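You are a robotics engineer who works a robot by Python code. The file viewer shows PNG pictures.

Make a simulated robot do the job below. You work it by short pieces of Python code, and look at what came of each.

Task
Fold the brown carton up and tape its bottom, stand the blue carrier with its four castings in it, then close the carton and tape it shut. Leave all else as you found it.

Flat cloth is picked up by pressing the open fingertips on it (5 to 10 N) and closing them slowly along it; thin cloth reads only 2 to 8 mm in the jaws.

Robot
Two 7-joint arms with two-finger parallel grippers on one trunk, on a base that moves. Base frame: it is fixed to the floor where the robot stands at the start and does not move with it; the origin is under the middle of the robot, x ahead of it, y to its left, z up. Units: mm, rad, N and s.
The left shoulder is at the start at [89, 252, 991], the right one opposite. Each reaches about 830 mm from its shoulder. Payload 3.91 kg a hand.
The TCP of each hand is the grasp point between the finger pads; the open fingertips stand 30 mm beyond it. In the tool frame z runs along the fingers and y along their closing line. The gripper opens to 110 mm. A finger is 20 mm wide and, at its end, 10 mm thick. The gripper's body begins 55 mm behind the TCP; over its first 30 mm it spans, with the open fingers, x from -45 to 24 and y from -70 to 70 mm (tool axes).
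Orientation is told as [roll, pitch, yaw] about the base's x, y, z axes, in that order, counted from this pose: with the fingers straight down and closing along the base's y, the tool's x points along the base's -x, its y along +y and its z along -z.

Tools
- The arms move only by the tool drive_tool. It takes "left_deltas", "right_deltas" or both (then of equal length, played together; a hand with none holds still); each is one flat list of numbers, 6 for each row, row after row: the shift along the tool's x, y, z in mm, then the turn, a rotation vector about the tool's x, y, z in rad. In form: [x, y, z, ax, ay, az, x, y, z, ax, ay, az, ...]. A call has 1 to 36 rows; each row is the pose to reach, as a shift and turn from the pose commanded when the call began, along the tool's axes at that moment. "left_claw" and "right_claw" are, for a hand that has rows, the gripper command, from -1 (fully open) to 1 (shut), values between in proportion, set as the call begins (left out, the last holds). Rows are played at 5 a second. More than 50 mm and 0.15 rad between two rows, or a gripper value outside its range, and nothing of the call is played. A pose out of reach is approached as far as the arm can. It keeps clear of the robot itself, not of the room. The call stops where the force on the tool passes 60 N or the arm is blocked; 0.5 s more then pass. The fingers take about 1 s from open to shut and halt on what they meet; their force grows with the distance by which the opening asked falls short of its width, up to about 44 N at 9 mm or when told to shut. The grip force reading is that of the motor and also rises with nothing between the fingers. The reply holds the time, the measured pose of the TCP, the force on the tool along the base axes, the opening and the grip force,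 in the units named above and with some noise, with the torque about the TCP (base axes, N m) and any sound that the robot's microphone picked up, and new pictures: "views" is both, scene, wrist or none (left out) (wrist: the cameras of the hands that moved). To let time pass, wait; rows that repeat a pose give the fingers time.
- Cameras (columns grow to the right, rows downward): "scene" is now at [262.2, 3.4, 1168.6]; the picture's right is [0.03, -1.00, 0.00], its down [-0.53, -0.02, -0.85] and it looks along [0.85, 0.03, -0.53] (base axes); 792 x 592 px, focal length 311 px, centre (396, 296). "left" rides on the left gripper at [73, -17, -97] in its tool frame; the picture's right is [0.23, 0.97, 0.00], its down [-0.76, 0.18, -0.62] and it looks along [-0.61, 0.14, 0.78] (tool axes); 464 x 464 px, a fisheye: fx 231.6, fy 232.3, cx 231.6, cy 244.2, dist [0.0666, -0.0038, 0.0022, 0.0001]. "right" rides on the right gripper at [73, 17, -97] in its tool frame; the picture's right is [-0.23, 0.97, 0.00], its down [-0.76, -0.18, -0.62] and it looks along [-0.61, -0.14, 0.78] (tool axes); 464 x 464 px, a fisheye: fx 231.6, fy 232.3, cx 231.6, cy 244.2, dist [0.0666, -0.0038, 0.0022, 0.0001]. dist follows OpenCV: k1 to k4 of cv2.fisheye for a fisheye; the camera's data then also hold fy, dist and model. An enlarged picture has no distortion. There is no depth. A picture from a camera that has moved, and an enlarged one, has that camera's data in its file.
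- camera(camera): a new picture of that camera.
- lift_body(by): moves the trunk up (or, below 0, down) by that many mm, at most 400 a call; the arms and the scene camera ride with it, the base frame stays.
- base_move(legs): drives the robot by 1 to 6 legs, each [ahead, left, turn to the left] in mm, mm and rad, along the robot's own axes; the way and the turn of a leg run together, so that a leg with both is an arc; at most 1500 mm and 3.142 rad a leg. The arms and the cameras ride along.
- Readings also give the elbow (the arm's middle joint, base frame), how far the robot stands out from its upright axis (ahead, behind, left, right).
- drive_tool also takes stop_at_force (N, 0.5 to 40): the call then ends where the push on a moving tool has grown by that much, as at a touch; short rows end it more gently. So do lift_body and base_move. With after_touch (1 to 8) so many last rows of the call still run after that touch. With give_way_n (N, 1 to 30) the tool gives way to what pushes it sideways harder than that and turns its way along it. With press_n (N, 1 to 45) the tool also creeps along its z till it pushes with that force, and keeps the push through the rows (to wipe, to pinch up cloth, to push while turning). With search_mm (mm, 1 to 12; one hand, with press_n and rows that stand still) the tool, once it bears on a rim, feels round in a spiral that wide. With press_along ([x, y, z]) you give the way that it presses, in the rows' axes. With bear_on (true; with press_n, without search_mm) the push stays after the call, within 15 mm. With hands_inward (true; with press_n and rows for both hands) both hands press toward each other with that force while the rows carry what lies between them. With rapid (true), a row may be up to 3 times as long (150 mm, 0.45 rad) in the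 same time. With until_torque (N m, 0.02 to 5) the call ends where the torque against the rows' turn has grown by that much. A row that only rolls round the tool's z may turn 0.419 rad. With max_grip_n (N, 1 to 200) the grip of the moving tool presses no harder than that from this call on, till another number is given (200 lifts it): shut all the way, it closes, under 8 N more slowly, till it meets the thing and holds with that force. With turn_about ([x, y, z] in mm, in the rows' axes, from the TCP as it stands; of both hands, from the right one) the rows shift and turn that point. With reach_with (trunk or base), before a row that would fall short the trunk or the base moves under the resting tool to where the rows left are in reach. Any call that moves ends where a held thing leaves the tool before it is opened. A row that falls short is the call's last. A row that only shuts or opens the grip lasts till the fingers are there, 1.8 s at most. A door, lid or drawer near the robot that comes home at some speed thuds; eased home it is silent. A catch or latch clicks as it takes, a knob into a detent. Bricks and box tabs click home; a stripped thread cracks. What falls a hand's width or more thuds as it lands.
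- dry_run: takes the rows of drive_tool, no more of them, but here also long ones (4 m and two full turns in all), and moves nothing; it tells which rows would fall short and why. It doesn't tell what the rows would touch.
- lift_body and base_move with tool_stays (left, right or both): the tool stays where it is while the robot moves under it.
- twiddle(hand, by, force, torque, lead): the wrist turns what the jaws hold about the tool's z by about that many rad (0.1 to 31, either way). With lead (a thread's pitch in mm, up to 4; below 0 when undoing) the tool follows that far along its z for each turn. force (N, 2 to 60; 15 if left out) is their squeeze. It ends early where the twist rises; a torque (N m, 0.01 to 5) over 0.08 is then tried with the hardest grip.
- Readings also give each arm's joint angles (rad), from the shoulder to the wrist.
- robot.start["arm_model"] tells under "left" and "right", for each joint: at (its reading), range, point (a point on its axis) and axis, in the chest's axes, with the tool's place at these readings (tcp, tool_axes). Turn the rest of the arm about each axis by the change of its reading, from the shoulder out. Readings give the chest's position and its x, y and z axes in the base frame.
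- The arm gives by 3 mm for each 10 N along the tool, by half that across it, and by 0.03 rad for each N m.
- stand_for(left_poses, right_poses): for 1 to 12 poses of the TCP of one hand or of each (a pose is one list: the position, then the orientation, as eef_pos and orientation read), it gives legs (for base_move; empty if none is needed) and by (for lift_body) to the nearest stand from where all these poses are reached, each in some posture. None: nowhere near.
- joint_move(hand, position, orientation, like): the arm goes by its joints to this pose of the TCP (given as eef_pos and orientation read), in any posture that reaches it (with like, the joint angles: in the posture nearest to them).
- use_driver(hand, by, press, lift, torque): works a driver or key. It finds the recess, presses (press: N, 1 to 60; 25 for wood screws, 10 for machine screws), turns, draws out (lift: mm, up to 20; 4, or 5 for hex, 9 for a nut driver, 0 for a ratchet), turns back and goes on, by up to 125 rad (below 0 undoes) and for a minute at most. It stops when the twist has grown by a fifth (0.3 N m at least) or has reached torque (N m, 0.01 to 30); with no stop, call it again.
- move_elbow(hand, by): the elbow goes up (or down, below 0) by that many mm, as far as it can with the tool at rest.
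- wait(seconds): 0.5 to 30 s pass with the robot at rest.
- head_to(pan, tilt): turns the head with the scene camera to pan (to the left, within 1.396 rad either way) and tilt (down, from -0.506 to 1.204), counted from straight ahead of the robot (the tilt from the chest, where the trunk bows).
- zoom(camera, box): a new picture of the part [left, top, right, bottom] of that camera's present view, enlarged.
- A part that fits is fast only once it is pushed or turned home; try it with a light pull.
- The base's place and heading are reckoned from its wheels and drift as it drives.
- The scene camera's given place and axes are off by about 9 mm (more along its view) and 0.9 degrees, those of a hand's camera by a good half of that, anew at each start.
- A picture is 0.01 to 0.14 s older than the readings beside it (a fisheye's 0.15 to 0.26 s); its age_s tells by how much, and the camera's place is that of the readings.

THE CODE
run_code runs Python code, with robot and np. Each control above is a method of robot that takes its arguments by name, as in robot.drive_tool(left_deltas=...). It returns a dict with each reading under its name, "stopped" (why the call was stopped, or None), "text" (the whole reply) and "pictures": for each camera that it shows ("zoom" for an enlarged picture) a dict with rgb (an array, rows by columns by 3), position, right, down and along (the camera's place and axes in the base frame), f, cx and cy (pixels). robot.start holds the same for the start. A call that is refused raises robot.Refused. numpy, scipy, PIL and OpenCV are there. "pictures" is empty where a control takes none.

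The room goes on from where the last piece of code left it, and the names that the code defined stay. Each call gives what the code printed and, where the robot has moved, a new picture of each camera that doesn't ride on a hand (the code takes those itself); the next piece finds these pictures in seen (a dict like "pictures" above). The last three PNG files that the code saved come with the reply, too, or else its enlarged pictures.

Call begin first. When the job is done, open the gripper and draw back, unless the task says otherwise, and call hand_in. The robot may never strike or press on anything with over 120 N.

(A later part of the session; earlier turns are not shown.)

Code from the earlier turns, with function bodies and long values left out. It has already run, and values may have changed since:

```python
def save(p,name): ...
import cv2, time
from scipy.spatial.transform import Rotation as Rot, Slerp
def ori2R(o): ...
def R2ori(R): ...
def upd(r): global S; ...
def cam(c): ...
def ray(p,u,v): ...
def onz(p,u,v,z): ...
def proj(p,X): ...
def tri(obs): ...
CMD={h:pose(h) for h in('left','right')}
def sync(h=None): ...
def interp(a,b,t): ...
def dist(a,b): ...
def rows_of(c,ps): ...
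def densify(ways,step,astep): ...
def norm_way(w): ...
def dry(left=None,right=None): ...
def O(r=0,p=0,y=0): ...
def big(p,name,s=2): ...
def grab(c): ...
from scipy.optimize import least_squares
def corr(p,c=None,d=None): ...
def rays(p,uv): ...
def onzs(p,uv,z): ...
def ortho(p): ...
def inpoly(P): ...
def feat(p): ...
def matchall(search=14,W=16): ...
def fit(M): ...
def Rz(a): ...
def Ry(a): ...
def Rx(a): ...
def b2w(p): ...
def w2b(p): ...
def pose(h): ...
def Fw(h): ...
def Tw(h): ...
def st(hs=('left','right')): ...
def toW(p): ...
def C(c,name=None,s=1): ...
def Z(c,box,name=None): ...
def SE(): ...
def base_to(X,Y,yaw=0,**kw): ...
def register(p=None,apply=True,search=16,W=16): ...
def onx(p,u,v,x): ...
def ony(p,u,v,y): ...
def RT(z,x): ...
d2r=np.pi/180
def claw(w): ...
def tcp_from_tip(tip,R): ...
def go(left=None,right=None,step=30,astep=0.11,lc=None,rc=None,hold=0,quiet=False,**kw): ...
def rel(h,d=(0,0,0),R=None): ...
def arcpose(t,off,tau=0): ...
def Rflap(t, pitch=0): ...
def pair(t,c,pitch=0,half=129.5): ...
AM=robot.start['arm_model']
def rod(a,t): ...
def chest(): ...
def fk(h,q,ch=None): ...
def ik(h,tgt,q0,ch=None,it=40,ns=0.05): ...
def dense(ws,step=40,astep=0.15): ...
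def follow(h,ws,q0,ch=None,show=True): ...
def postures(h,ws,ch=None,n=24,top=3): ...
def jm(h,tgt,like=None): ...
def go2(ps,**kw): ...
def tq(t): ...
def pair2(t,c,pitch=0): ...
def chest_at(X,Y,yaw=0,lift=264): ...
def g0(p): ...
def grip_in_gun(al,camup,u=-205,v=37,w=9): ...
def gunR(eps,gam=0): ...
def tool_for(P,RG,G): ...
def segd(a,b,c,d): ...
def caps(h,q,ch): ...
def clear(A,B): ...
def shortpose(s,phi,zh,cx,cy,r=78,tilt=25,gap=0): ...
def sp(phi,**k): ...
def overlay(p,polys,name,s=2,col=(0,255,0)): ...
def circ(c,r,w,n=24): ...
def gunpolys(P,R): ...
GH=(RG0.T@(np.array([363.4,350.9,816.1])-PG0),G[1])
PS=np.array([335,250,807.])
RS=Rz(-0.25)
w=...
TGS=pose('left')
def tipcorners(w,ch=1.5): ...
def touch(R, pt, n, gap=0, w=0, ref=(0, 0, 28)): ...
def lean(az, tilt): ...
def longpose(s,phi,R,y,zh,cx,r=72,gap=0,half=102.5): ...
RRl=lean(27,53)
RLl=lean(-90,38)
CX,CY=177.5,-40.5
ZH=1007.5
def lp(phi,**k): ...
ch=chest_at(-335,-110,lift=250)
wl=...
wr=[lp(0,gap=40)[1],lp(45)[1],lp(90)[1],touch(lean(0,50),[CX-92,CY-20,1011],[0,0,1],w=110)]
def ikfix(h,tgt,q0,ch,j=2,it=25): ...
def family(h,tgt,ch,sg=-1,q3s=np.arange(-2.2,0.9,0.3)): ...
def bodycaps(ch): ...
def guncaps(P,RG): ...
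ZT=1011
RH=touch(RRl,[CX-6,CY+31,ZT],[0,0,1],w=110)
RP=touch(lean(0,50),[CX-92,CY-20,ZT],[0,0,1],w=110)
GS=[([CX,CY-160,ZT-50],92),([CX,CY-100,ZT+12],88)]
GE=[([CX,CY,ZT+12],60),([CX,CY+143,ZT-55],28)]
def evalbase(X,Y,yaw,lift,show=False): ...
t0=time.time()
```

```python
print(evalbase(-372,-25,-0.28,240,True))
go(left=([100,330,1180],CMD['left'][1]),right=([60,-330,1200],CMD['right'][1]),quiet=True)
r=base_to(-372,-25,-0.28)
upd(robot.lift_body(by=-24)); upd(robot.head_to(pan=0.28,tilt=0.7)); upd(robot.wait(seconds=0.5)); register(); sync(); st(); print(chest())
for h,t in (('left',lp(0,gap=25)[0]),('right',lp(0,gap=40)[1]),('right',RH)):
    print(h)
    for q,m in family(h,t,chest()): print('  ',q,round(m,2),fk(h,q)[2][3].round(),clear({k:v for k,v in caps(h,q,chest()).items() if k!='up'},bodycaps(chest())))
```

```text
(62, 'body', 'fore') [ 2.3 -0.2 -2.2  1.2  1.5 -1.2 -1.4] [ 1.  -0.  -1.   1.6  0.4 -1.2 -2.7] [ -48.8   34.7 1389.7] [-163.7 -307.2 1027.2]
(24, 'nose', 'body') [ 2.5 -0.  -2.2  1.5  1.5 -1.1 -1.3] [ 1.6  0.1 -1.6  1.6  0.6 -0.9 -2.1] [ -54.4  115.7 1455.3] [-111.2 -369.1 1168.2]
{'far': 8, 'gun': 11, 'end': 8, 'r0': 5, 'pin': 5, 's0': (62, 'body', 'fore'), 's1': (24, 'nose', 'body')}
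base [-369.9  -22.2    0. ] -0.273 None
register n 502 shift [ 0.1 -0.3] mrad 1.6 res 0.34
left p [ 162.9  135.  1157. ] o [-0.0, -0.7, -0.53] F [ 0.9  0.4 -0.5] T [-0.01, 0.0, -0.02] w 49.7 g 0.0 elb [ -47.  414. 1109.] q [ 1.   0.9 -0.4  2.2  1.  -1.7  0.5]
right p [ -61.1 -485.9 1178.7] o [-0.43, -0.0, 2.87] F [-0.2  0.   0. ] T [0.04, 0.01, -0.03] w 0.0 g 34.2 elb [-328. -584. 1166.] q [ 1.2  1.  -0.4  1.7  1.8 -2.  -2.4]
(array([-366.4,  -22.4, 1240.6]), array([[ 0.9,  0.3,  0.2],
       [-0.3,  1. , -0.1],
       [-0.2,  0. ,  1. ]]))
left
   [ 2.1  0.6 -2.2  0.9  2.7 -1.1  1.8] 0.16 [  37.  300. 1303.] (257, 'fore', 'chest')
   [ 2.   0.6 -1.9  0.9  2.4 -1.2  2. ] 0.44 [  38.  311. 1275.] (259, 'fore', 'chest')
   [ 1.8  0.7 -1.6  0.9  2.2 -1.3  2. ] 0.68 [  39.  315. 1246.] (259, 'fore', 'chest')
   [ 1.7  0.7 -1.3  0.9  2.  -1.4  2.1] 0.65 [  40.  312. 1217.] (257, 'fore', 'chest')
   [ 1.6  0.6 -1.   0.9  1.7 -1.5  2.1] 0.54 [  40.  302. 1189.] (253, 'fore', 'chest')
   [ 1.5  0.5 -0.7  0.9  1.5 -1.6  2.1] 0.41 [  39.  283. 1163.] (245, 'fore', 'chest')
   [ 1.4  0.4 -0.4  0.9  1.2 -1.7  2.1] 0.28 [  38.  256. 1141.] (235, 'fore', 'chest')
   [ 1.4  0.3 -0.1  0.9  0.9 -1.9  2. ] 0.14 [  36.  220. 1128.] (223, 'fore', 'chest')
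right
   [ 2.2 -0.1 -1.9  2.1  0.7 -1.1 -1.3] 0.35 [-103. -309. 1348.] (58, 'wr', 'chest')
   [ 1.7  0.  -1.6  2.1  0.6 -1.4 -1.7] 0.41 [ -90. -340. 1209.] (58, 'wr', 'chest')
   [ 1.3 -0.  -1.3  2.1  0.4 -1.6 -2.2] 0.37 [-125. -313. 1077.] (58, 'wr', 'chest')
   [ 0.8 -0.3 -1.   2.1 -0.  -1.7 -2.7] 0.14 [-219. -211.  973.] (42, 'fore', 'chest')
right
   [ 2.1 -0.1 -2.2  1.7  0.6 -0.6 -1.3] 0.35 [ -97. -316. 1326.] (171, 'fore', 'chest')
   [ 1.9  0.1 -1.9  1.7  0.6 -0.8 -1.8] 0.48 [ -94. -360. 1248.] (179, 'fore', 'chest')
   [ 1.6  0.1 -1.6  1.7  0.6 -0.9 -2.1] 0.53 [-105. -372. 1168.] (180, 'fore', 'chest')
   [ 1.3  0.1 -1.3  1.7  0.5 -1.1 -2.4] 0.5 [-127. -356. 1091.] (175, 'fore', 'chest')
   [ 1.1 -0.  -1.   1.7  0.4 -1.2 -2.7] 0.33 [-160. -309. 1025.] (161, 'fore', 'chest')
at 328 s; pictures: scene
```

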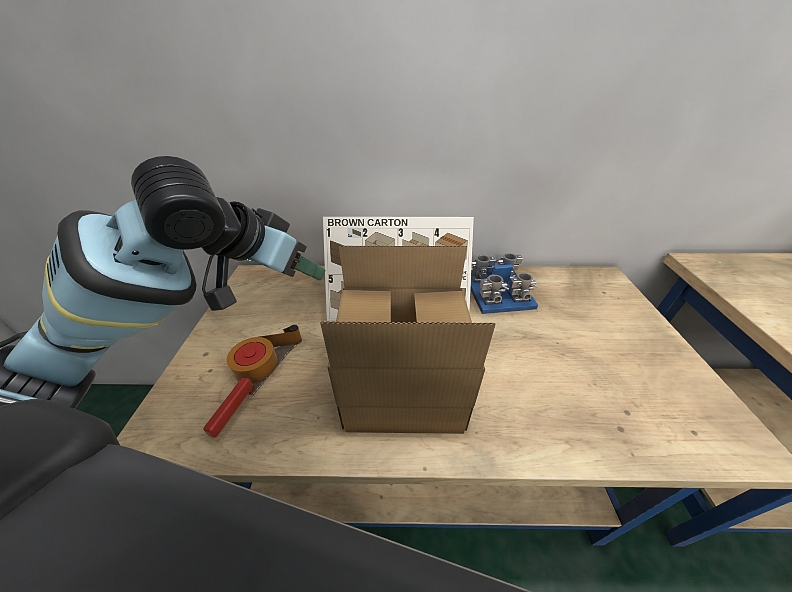

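```python
sc=C('scene')
z1=Z('scene',[285,235,545,440],'a.png'); zg3=Z('scene',[175,315,345,442],'b.png')
go(left=([200,260,1180],CMD['left'][1]),lc=1,quiet=True)
w=[([230,230,1190],RLl),(lp(0,gap=25)[0][0]+[0,60,80],RLl)]
go(left=w)
w=[([-30,-200,1150],lean(35,45)),(lp(0,gap=60)[1][0]+[0,-30,20],RRl),lp(0,gap=30)[1]]
dry(right=w); go(right=w,rc=1)
```

```text
left p [ 315.7  120.3 1180.5] o [0.0, 0.65, 1.57] F [-0.7  0.  -0.6] T [-0.0, -0.01, 0.01] w 0.3 g 33.9 elb [  40.  313. 1211.] q [ 1.6  0.6 -0.8  0.9  1.6 -1.7  2.1]
every row is in reach
right p [  12.5   34.5 1096.3] o [-0.0, 0.92, -2.67] F [-0.8  0.3  0.2] T [0.01, 0.03, 0.0] w 0.0 g 34.4 elb [-118. -315. 1083.] q [ 1.3 -0.  -1.3  2.1  0.4 -1.6 -2.2]
at 340 s; pictures: scene, a.png, b.png
```

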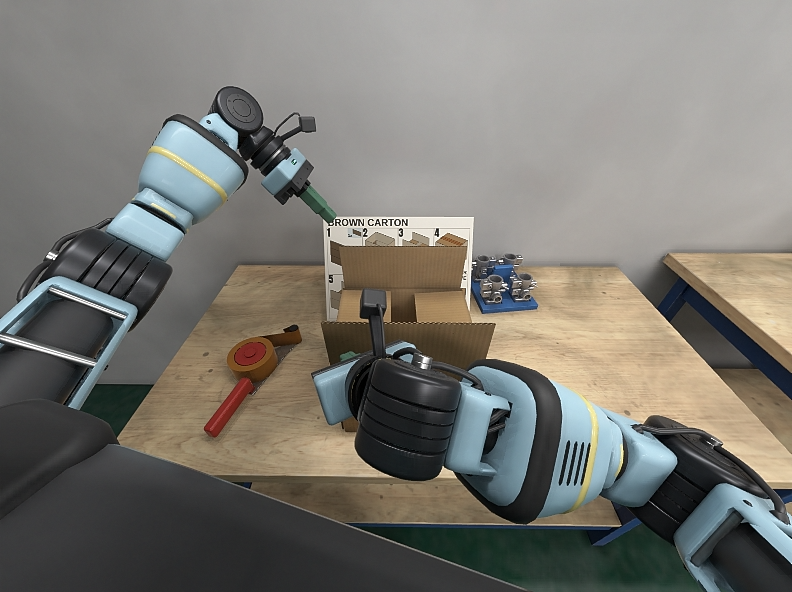

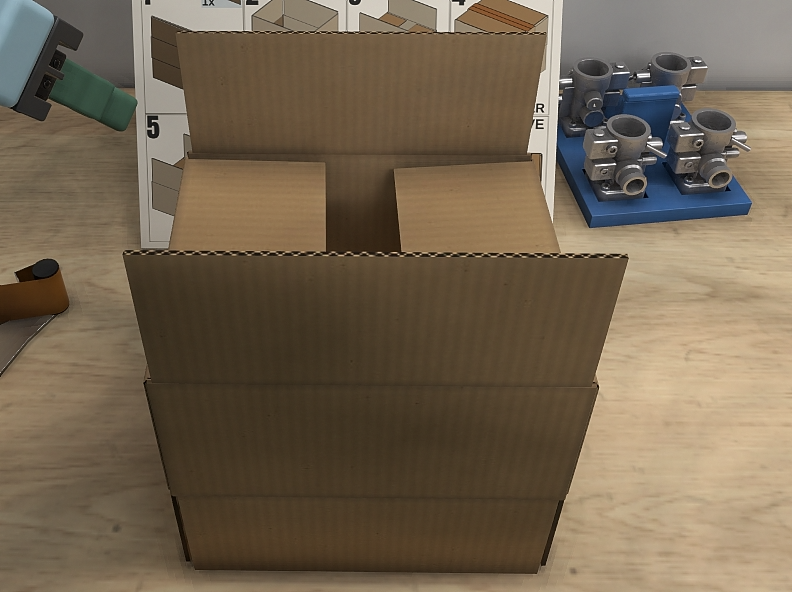

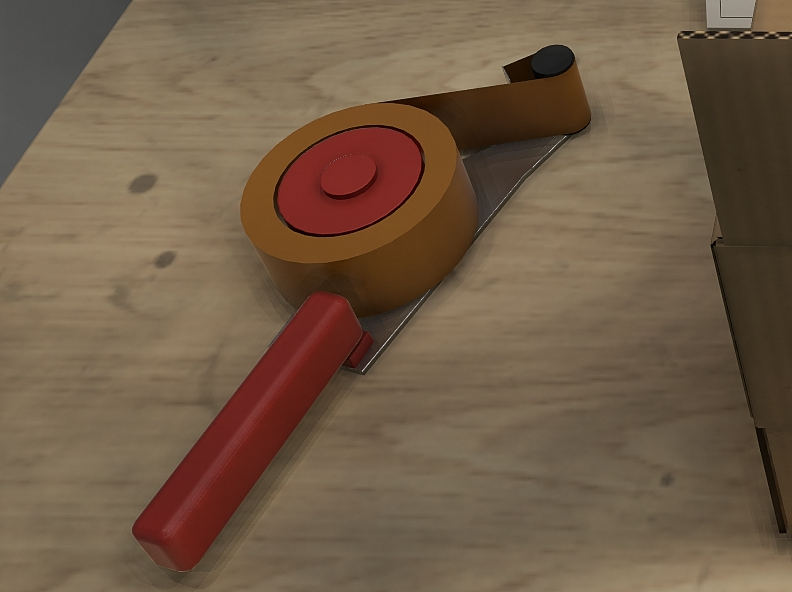

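```python
def gunpose_from(roller,hub):
    d=np.array(roller)-np.array(hub); a=np.arctan2(d[1],d[0])-np.arctan2(-61.6,107); print('len',np.hypot(d[0],d[1]),'yaw',a)
    return np.array([roller[0],roller[1],807.]),Rz(a)
PS,RS=gunpose_from(onz(zg3,553,61,832),onz(zg3,348,174,836.2)); print(PS)
for n,(u,v,z) in dict(nb1=(193,569,780),nb2=(537,573,780),nc1=(144,381,1008),nc2=(599,386,1008),nt1=(123,253,1112),nt2=(628,257,1112),ft1=(177,32,1112),ft2=(546,34,1112),fc1=(187,153,1008),fc2=(533,154,1008)).items(): print(n,onz(z1,u,v,z))
go(left=lp(0,gap=25)[0],step=15)
go2([lp(0,gap=6)],step=6,quiet=True)
go2([lp(p) for p in range(0,41,5)],step=6)
C('left','a.png',2); C('right','b.png',2)
```

```text
len 121.48252793519714 yaw -0.25117271140773256
[331.6 253.7 807. ]
nb1 [ 74.1  87.8 780. ]
nb2 [  72.9 -167.4  780. ]
nc1 [  72.9   90.9 1008. ]
nc2 [  71.  -171.5 1008. ]
nt1 [  73.4   86.4 1112. ]
nt2 [  71.9 -167.4 1112. ]
ft1 [ 287.1   91.  1112. ]
ft2 [ 285.2 -161.6 1112. ]
fc1 [ 284.1   95.6 1008. ]
fc2 [ 284.  -166.5 1008. ]
left p [ 316.7   61.2 1099.8] o [0.0, 0.65, 1.57] F [ 0.3 -1.2 -1.1] T [-0.01, -0.01, -0.03] w 0.3 g 34.0 elb [  43.  290. 1170.] q [ 1.5  0.6 -0.8  1.   1.6 -1.6  2.1]
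left p [ 247.    64.4 1092.3] o [-0.01, 0.66, 1.57] F [ 5.7  0.1 -0.5] T [-0.02, -0.16, 0.06] w 0.3 g 33.4 elb [  10.  350. 1137.] q [ 1.3  0.7 -0.8  1.4  1.6 -1.5  2.4]
right p [  91.3   35.8 1085.6] o [-0.01, 0.92, -2.67] F [-5.8 -0.6  0.2] T [0.0, 0.17, -0.03] w 0.0 g 34.2 elb [-115. -316. 1091.] q [ 1.3 -0.  -1.3  1.8  0.4 -1.4 -2.3]
at 348 s; pictures: scene, a.png, b.png
```

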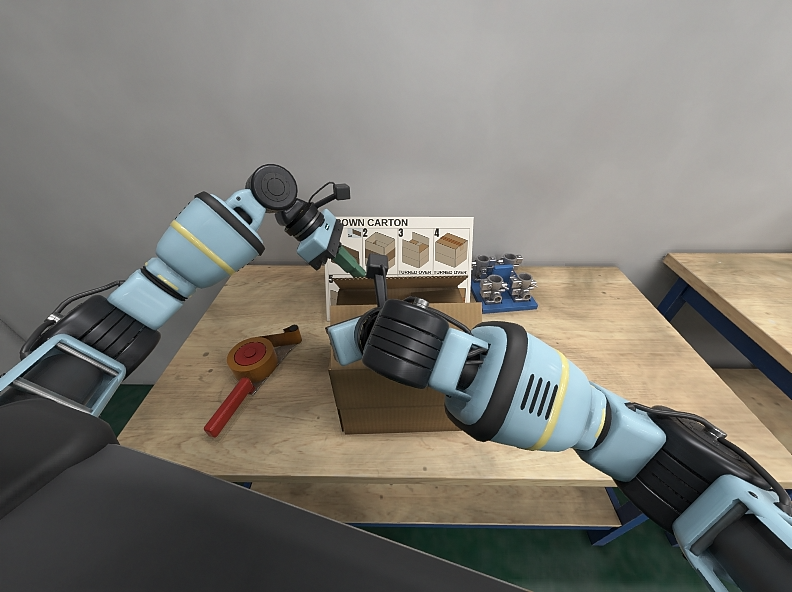

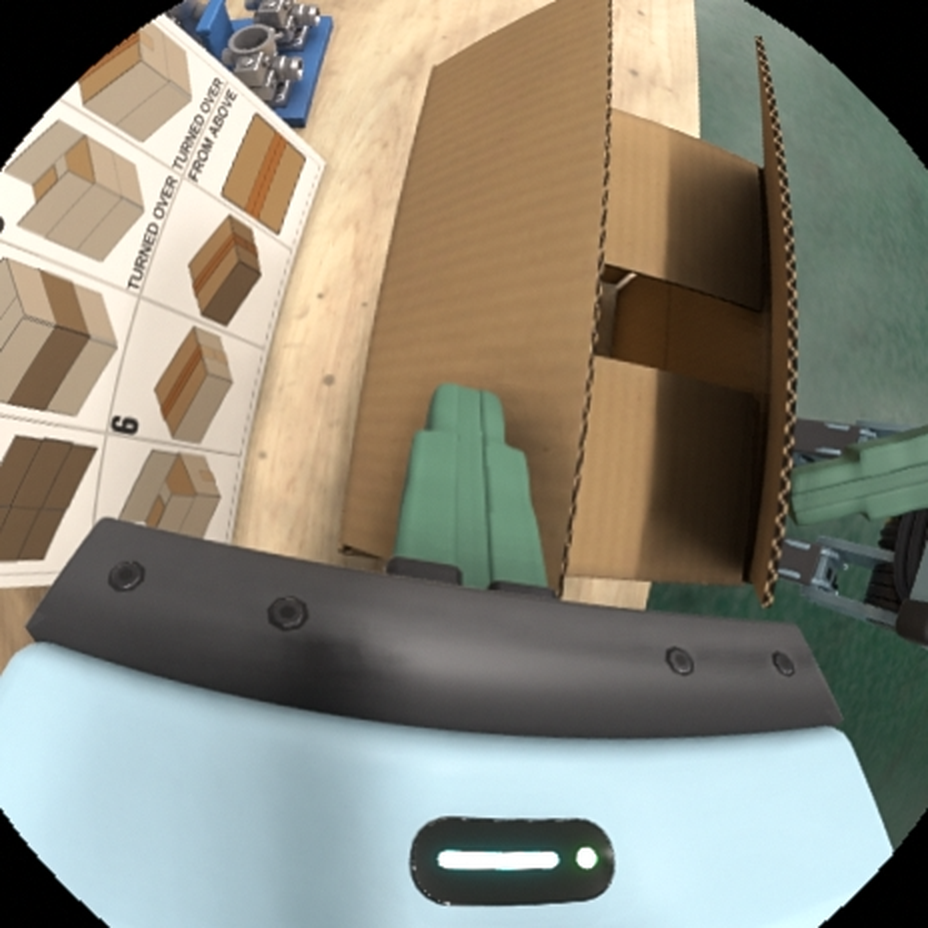

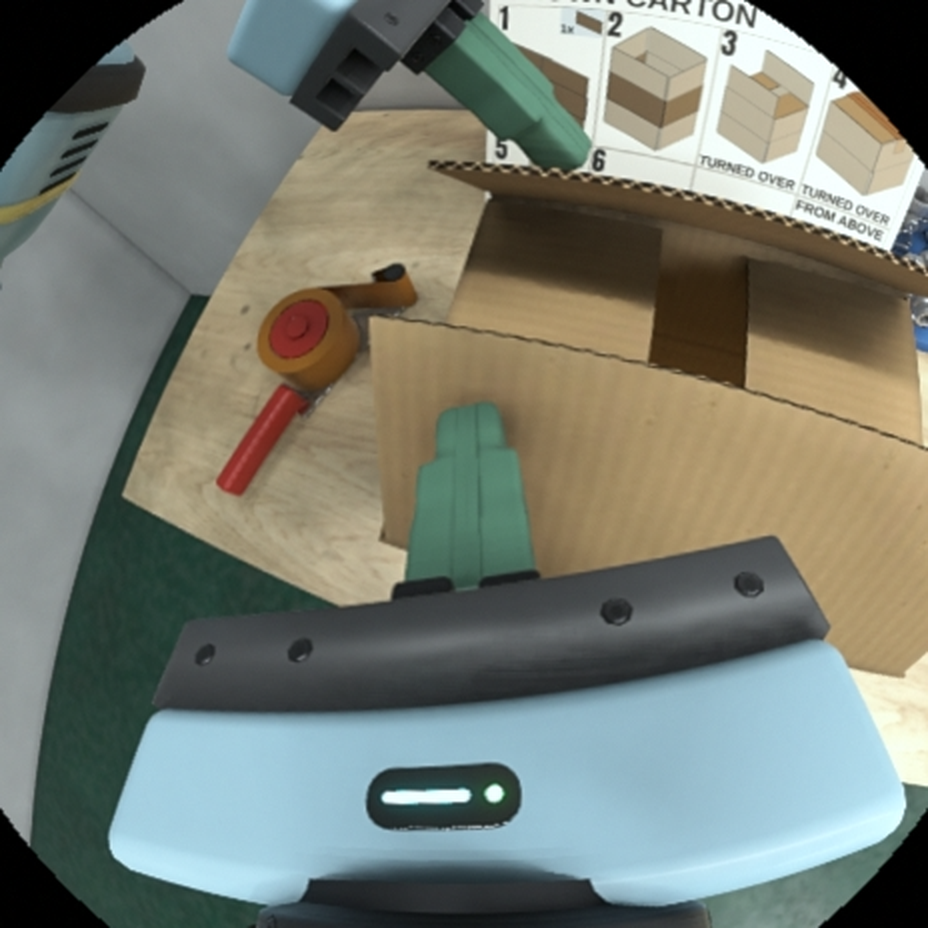

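```python
def cartonpolys(cx,cy,zh,yaw=0,pn=0,pf=0,z0=None,low=True):
    L,Wd=131,105.5; z0=zh-122 if z0 is None else z0; P=[]
    P.append([[-Wd,L,zh],[Wd,L,zh],[Wd,-L,zh],[-Wd,-L,zh],[-Wd,L,zh]])
    P.append([[-Wd,L,zh],[-Wd,L,z0],[-Wd,-L,z0],[-Wd,-L,zh]])
    if low: P.append([[-Wd,127,z0],[-Wd,127,z0-105],[-Wd,-127,z0-105],[-Wd,-127,z0]])
    for s,ph in((-1,pn),(1,pf)):
        a=np.array([-s*np.sin(ph*d2r),0,np.cos(ph*d2r)]); n=np.array([s*np.cos(ph*d2r),0,np.sin(ph*d2r)]); h=np.array([s*102.5,0,zh])+3*n
        P.append([h+[0,127,0],h+[0,127,0]+a*103,h+[0,-127,0]+a*103,h+[0,-127,0]])
    return [np.array(p,float)@Rz(yaw).T+[cx,cy,0] for p in P]
pl=C('left'); pr=C('right'); zz=Z('scene',[285,235,545,440])
PP=cartonpolys(178,-38.5,ZH,0,40,40)
overlay(pl,PP,'a.png'); overlay(pr,PP,'b.png'); overlay(zz,PP,'c.png',1)
```

```text
at 348 s; pictures: a.png, b.png, c.png
```

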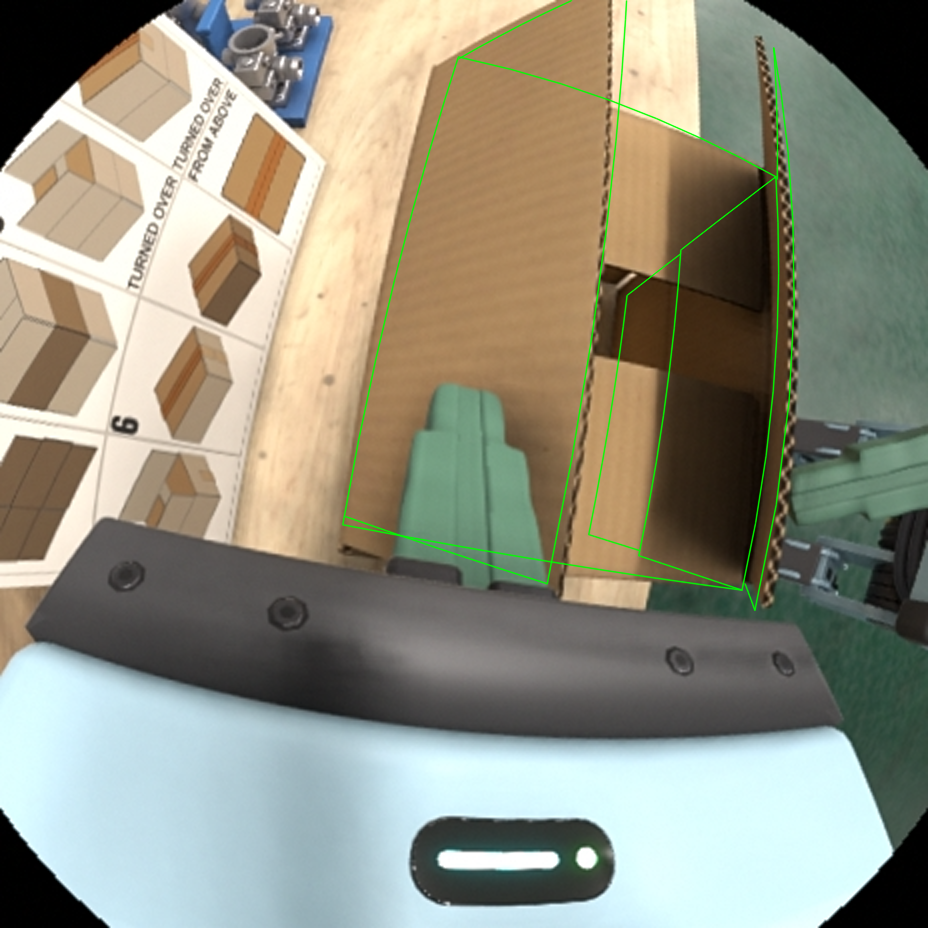

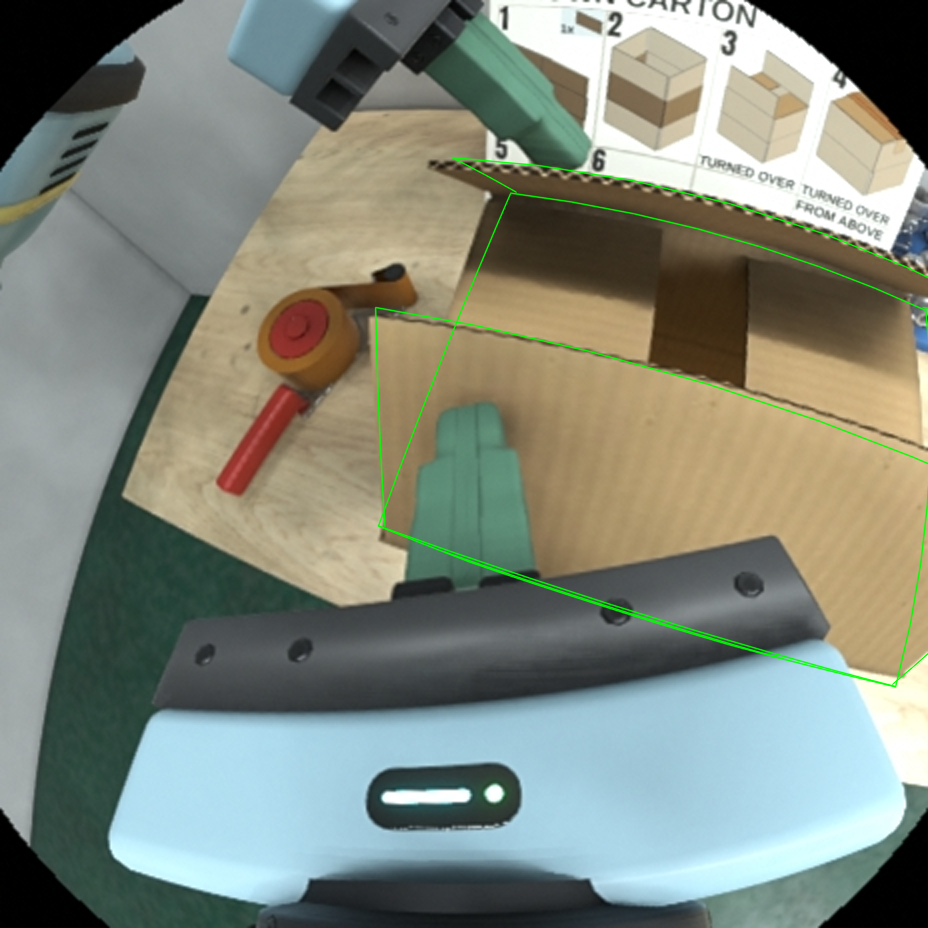

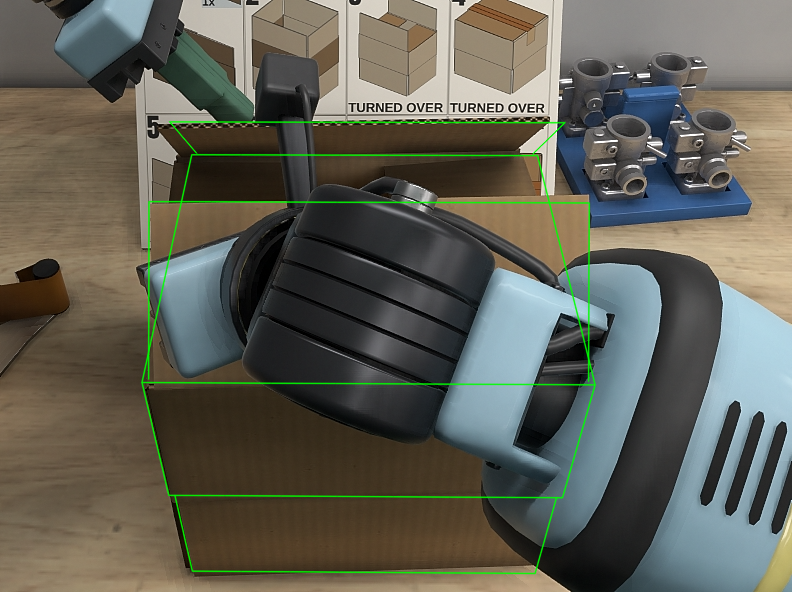

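```python
def cpt(name,x,zh):
    cx,cy,yaw,sk,pn,pf=x; s=1 if name[0]=='f' else -1; t=1 if name[1]=='l' else -1
    if name[2]=='c': p=np.array([s*105.,t*131.,zh])
    else:
        ph=(pf if s>0 else pn)*d2r; p=np.array([s*102.5,t*127.,zh])+103*np.array([-s*np.sin(ph),0,np.cos(ph)])+2*np.array([s*np.cos(ph),0,np.sin(ph)])
    p[1]+=s*104*sk
    return Rz(yaw)@p+[cx,cy,0]
def fitc(obs,x0,zh):
    f=lambda x:np.r_[np.concatenate([(proj(p,cpt(n,x,zh))[0]-[u,v])*(np.linalg.norm(cpt(n,x,zh)-p['position'])/p['f']) for p,n,u,v in obs]),(x[4:]-np.array(x0[4:]))*0.02,x[3]*5]
    s=least_squares(f,x0,x_scale=[1,1,.01,.01,1,1]); x=s.x
    print('cx %.1f cy %.1f yaw %.1f deg skew %.1f deg pn %.1f pf %.1f'%(x[0],x[1],x[2]/d2r,x[3]/d2r,x[4],x[5]),'res',s.fun[:-3]); return x
h2=lambda p,n,u,v:(p,n,u/2-.25,v/2-.25)
x=fitc([h2(pl,'frc',433,67),h2(pl,'flc',341,548),h2(pl,'nlt',766,606),h2(pl,'nrt',760,37),h2(pr,'nlt',370,317),h2(pr,'flt',430,164),h2(pr,'nlc',381,540),(zz,'nrt',589,196)],[178,-38,0,0,40,40],ZH)
def contact(h,n,w=0):
    p,R=pose(h); P=tipcorners(w)@R.T+p; return P[np.argmin(P@n)]
for h,s in(('left',1),('right',-1)):
    n=np.array([s*np.cos(40*d2r),0,np.sin(40*d2r)]); print(h,contact(h,n))
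```

```text
cx 181.4 cy -34.9 yaw 3.0 deg skew 1.4 deg pn 38.3 pf 40.1 res [ 2.5 -0.7  2.7  1.6  0.5  0.9  0.1 -0.6  0.5 -0.   0.2  0.   1.7 -3.
 -0.9 -3. ]
left [ 238.7   53.  1063.5]
right [ 111.6   36.8 1060.8]
at 348 s; pictures: none, as the robot has not moved
```

```python
def arc_contact(R,s,phi,cx,y,zh,r,corner):
    a=np.array([-s*np.sin(phi*d2r),0,np.cos(phi*d2r)]); n=np.array([s*np.cos(phi*d2r),0,np.sin(phi*d2r)])
    return (np.array([cx+s*102.5,y,zh])+r*a+3*n-R@corner,R)
def deepest(R,n,w=0): T=tipcorners(w); return T[np.argmin(T@R.T@n)]
cL=deepest(RLl,np.array([np.cos(.7),0,np.sin(.7)])); cR=deepest(RRl,np.array([-np.cos(.8),0,np.sin(.8)])); print(cL,cR)
def lq(phi):
    t=np.clip((phi-40)/25,0,1)
    return arc_contact(RLl,1,phi,177.2,53-3.5*t,ZH,68.5-1.0*t,cL),arc_contact(RRl,-1,phi,177.2,36.8+3.5*t,ZH,64-1.0*t,cR)
print(lq(40)[0][0]-CMD['left'][0],lq(38)[1][0]-CMD['right'][0])
go2([lq(p) for p in range(45,71,5)],step=5)
go2([lq(p) for p in (75,80,84,87)],step=4,hold=2)
pl=C('left','a.png',2); pr=C('right','b.png',2)
```

```text
[-8.5  8.5 29.7] [-8.5  8.5 29.7]
[ 2.2  2.8 -3. ] [-3.6  1.6 -0.5]
left p [ 227.    61.6 1063.5] o [-0.01, 0.66, 1.57] F [1.8 0.4 3.6] T [-0.05, -0.05, 0.07] w 0.3 g 34.1 elb [  -3.  365. 1119.] q [ 1.2  0.8 -0.7  1.5  1.6 -1.4  2.4]
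right p [ 110.8   37.6 1060.1] o [0.0, 0.93, -2.67] F [-1.  -3.1  5.5] T [-0.05, -0.06, -0.09] w 0.0 g 34.5 elb [-117. -312. 1085.] q [ 1.3 -0.  -1.3  1.7  0.4 -1.3 -2.3]
left p [ 220.6   61.4 1043.1] o [-0.01, 0.66, 1.57] F [0.  0.  5.3] T [-0.08, 0.01, 0.03] w 0.3 g 34.1 elb [ -11.  368. 1108.] q [ 1.2  0.8 -0.7  1.5  1.6 -1.4  2.4]
right p [ 115.1   41.5 1041.3] o [-0.0, 0.93, -2.67] F [-0.1  0.4  4.5] T [0.03, -0.06, 0.03] w 0.0 g 33.7 elb [-126. -313. 1077.] q [ 1.3 -0.  -1.3  1.7  0.4 -1.2 -2.3]
at 354 s; pictures: scene, a.png, b.png
```

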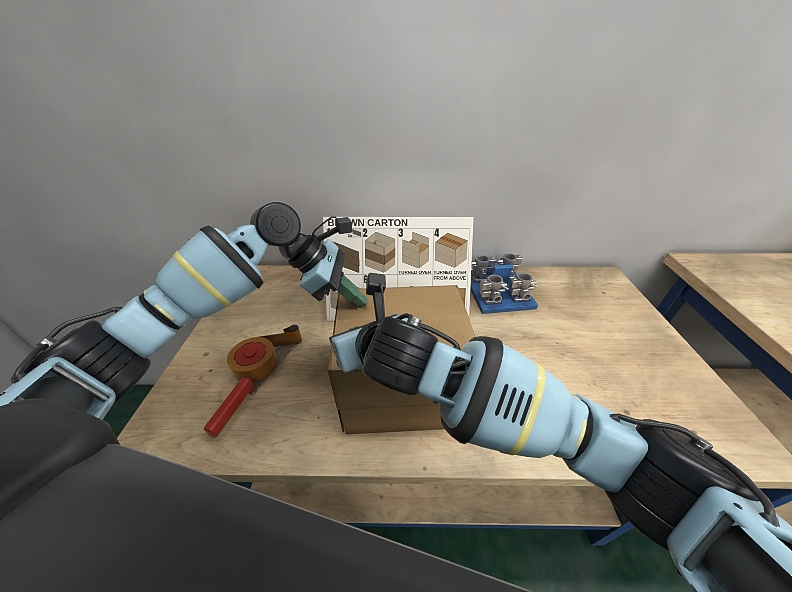

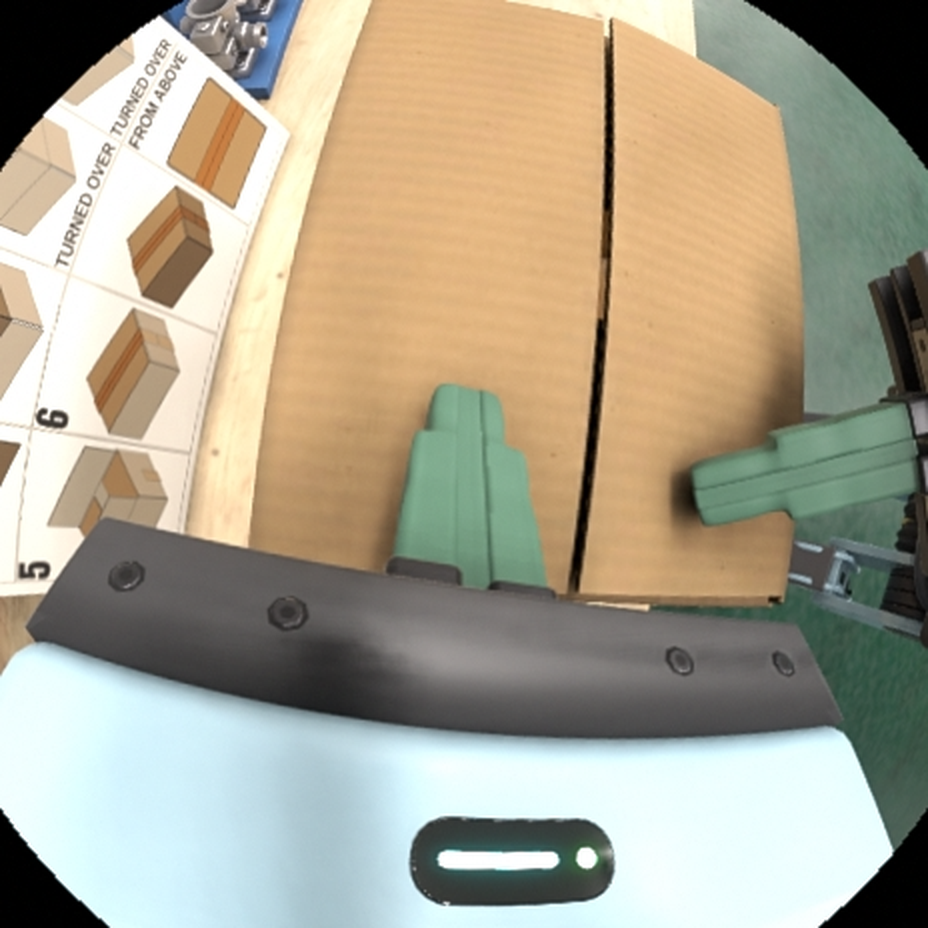

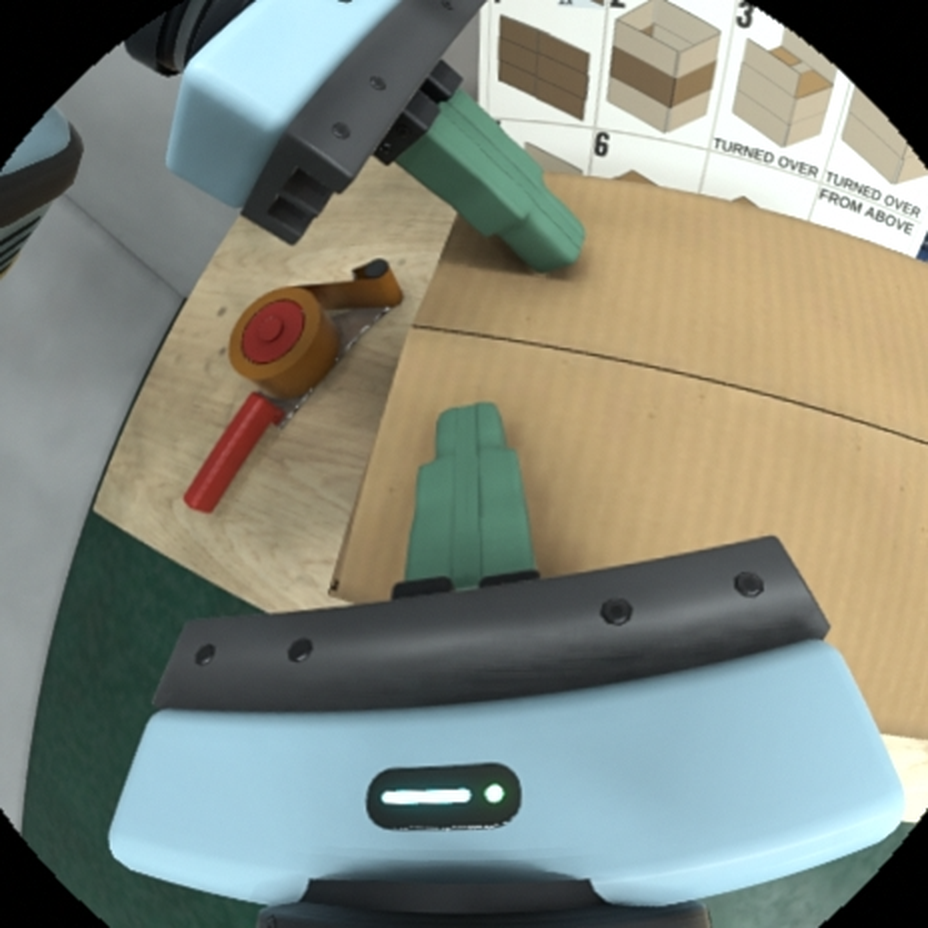

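```python
for i in range(5):
    go(left=rel('left',[0,0,-1.5]),right=rel('right',[0,0,-1.5]),hold=3,quiet=True)
    print(contact('left',np.array([0,0,1.])),Fw('left'),contact('right',np.array([0,0,1.])),Fw('right'))
    if Fw('left')[2]>8 and Fw('right')[2]>8: break
pl=C('left','a.png',2); pr=C('right','b.png',2)
```

```text
[ 212.4   49.7 1012.8] [ 2.2 -2.1  3.6] [ 137.1   41.8 1015.3] [0.2 1.  4.1]
[ 211.5   47.6 1012. ] [ 0.6 -0.1  3.7] [ 137.3   41.5 1014.1] [-0.2  1.3  3.2]
[ 212.6   49.5 1010.4] [-0.1 -0.8  3.5] [ 136.6   41.8 1012.4] [-0.5  0.2  4.6]
[ 212.7   49.  1008.5] [-1.6 -0.4  5. ] [ 136.5   40.9 1011.7] [-0.1  1.1  4.1]
[ 212.7   49.1 1008.4] [ 0.7 -0.7  8.2] [ 135.9   41.6 1009.8] [-0.3 -0.3  5.8]
at 361 s; pictures: scene, a.png, b.png
```

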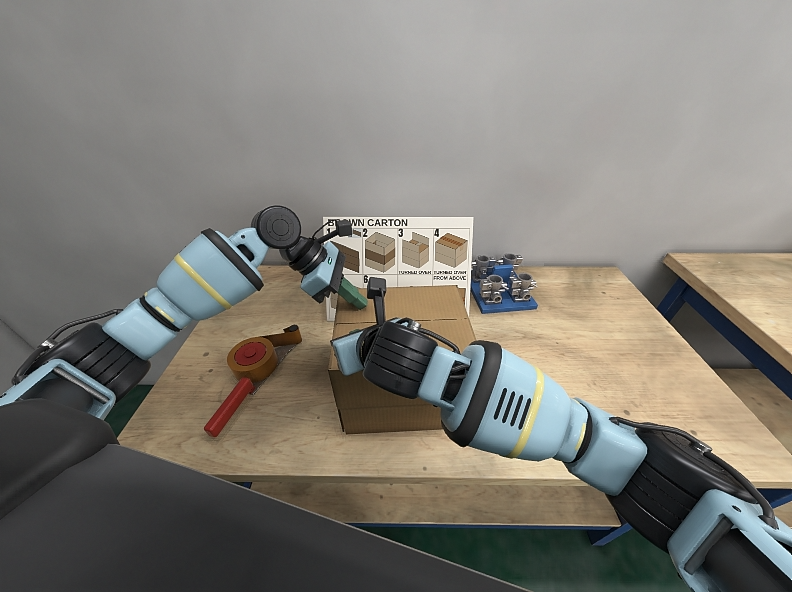

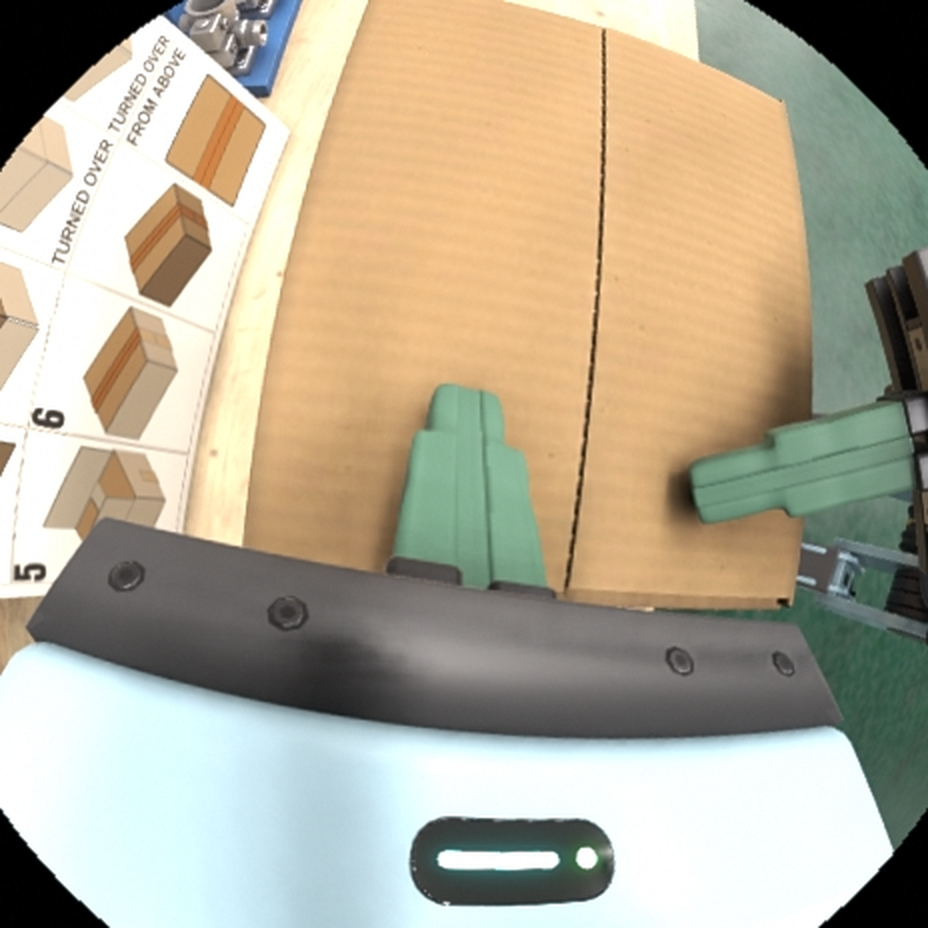

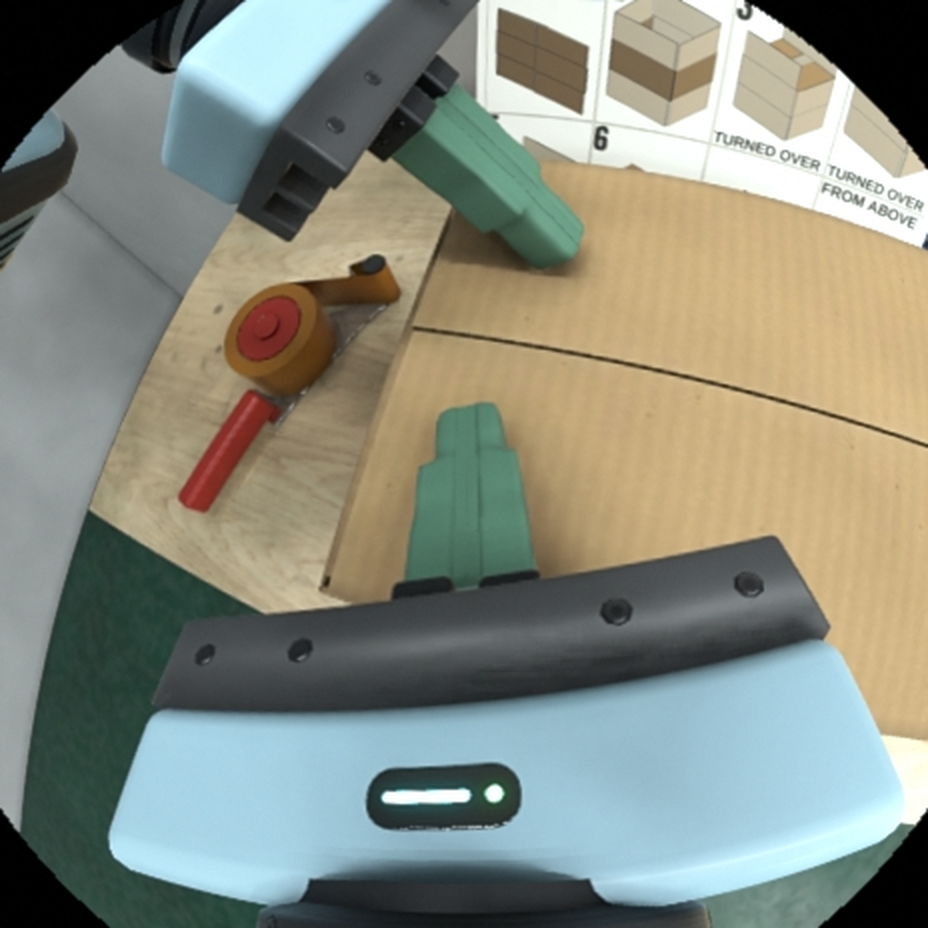

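```python
ZT=1009.8
q=lambda p,u,v:onz(p,u/2-.25,v/2-.25,ZT)
s1,s2,s3,s4=q(pl,604,29),q(pl,566,594),q(pr,414,327),q(pr,928,444); print(s1,s2,s3,s4)
print('nr',q(pl,784,103),'nl',q(pl,792,604),q(pr,322,591),'left wall',q(pl,650,608),q(pr,398,345))
```

```text
[ 192.2 -155.9 1009.8] [ 177.1   93.7 1009.8] [ 175.6   91.8 1009.8] [ 188.6 -117.9 1009.8]
nr [  87.1 -165.5 1009.8] nl [  71.2   87.6 1009.8] [  68.5   87.2 1009.8] left wall [ 143.6   95.  1009.8] [ 166.3   95.2 1009.8]
at 361 s; pictures: none, as the robot has not moved
```

```python
CF=dict(c=np.array([184.2,-31.7,0]),R=Rz(3.6*d2r))
def cw(p): return CF['c']+CF['R']@np.array(p,float)
def wc(p): return CF['R'].T@(np.array(p,float)-CF['c'])
def holdpose(ptL,az,tilt,w,roll=0):
    # right hand: lower edge of its left finger (tool -y side) at ptL
    d=np.array([np.cos(az*d2r),np.sin(az*d2r),0]); R=Rot.from_rotvec(-d*roll*d2r).as_matrix()@lean(az,tilt)
    return (np.array(ptL,float)-R@np.array([-8.5,-(w/2+5),29.7]),R)
p,R=pose('right'); print('left finger',p+R@np.array([-8.5,-5,29.7]),'y axis',R[:,1], 'cmd',CMD['right'][0]-p)
ptL=cw([-30,82,ZT+1.5])
tp=holdpose(ptL,33,53,110,5); print(tp[0]+tp[1]@np.array([-8.5,60,29.7]))
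go(right=rel('right',[0,0,2.5]),hold=1,quiet=True)
go(right=holdpose(ptL,33,53,0,5),step=3,astep=0.03)
for w in (20,40,65,90,110):
    go(right=holdpose(ptL,33,53,w,5),step=6,rc=claw(w),hold=1,quiet=True); print(w,Fw('right'),Fw('left'))
pl=C('left','a.png',2); pr=C('right','b.png',2)
```

```text
left finger [ 129.7   53.6 1009.9] y axis [ 0.5 -0.9 -0. ] cmd [ 1.8 -1.  -3.3]
[ 214.2  -52.  1021.8]
right p [ 133.    36.9 1035.2] o [0.14, 0.92, -2.45] F [-0.1  0.4  2.3] T [0.0, -0.03, -0.02] w 0.0 g 33.9 elb [-119. -318. 1094.] q [ 1.3 -0.  -1.3  1.6  0.5 -1.1 -2.4]
20 [0.5 0.6 1.9] [ 0.6 -1.1  7.3]
40 [-0.7 -0.8  2. ] [0.4 0.3 8.6]
65 [-0.8  0.1  1.4] [ 0.1 -0.9  7.1]
90 [ 0.1 -0.5  1.2] [ 0.4 -1.5  7.4]
110 [0.2 0.4 3. ] [ 0.3 -1.1  7.5]
at 370 s; pictures: scene, a.png, b.png
```

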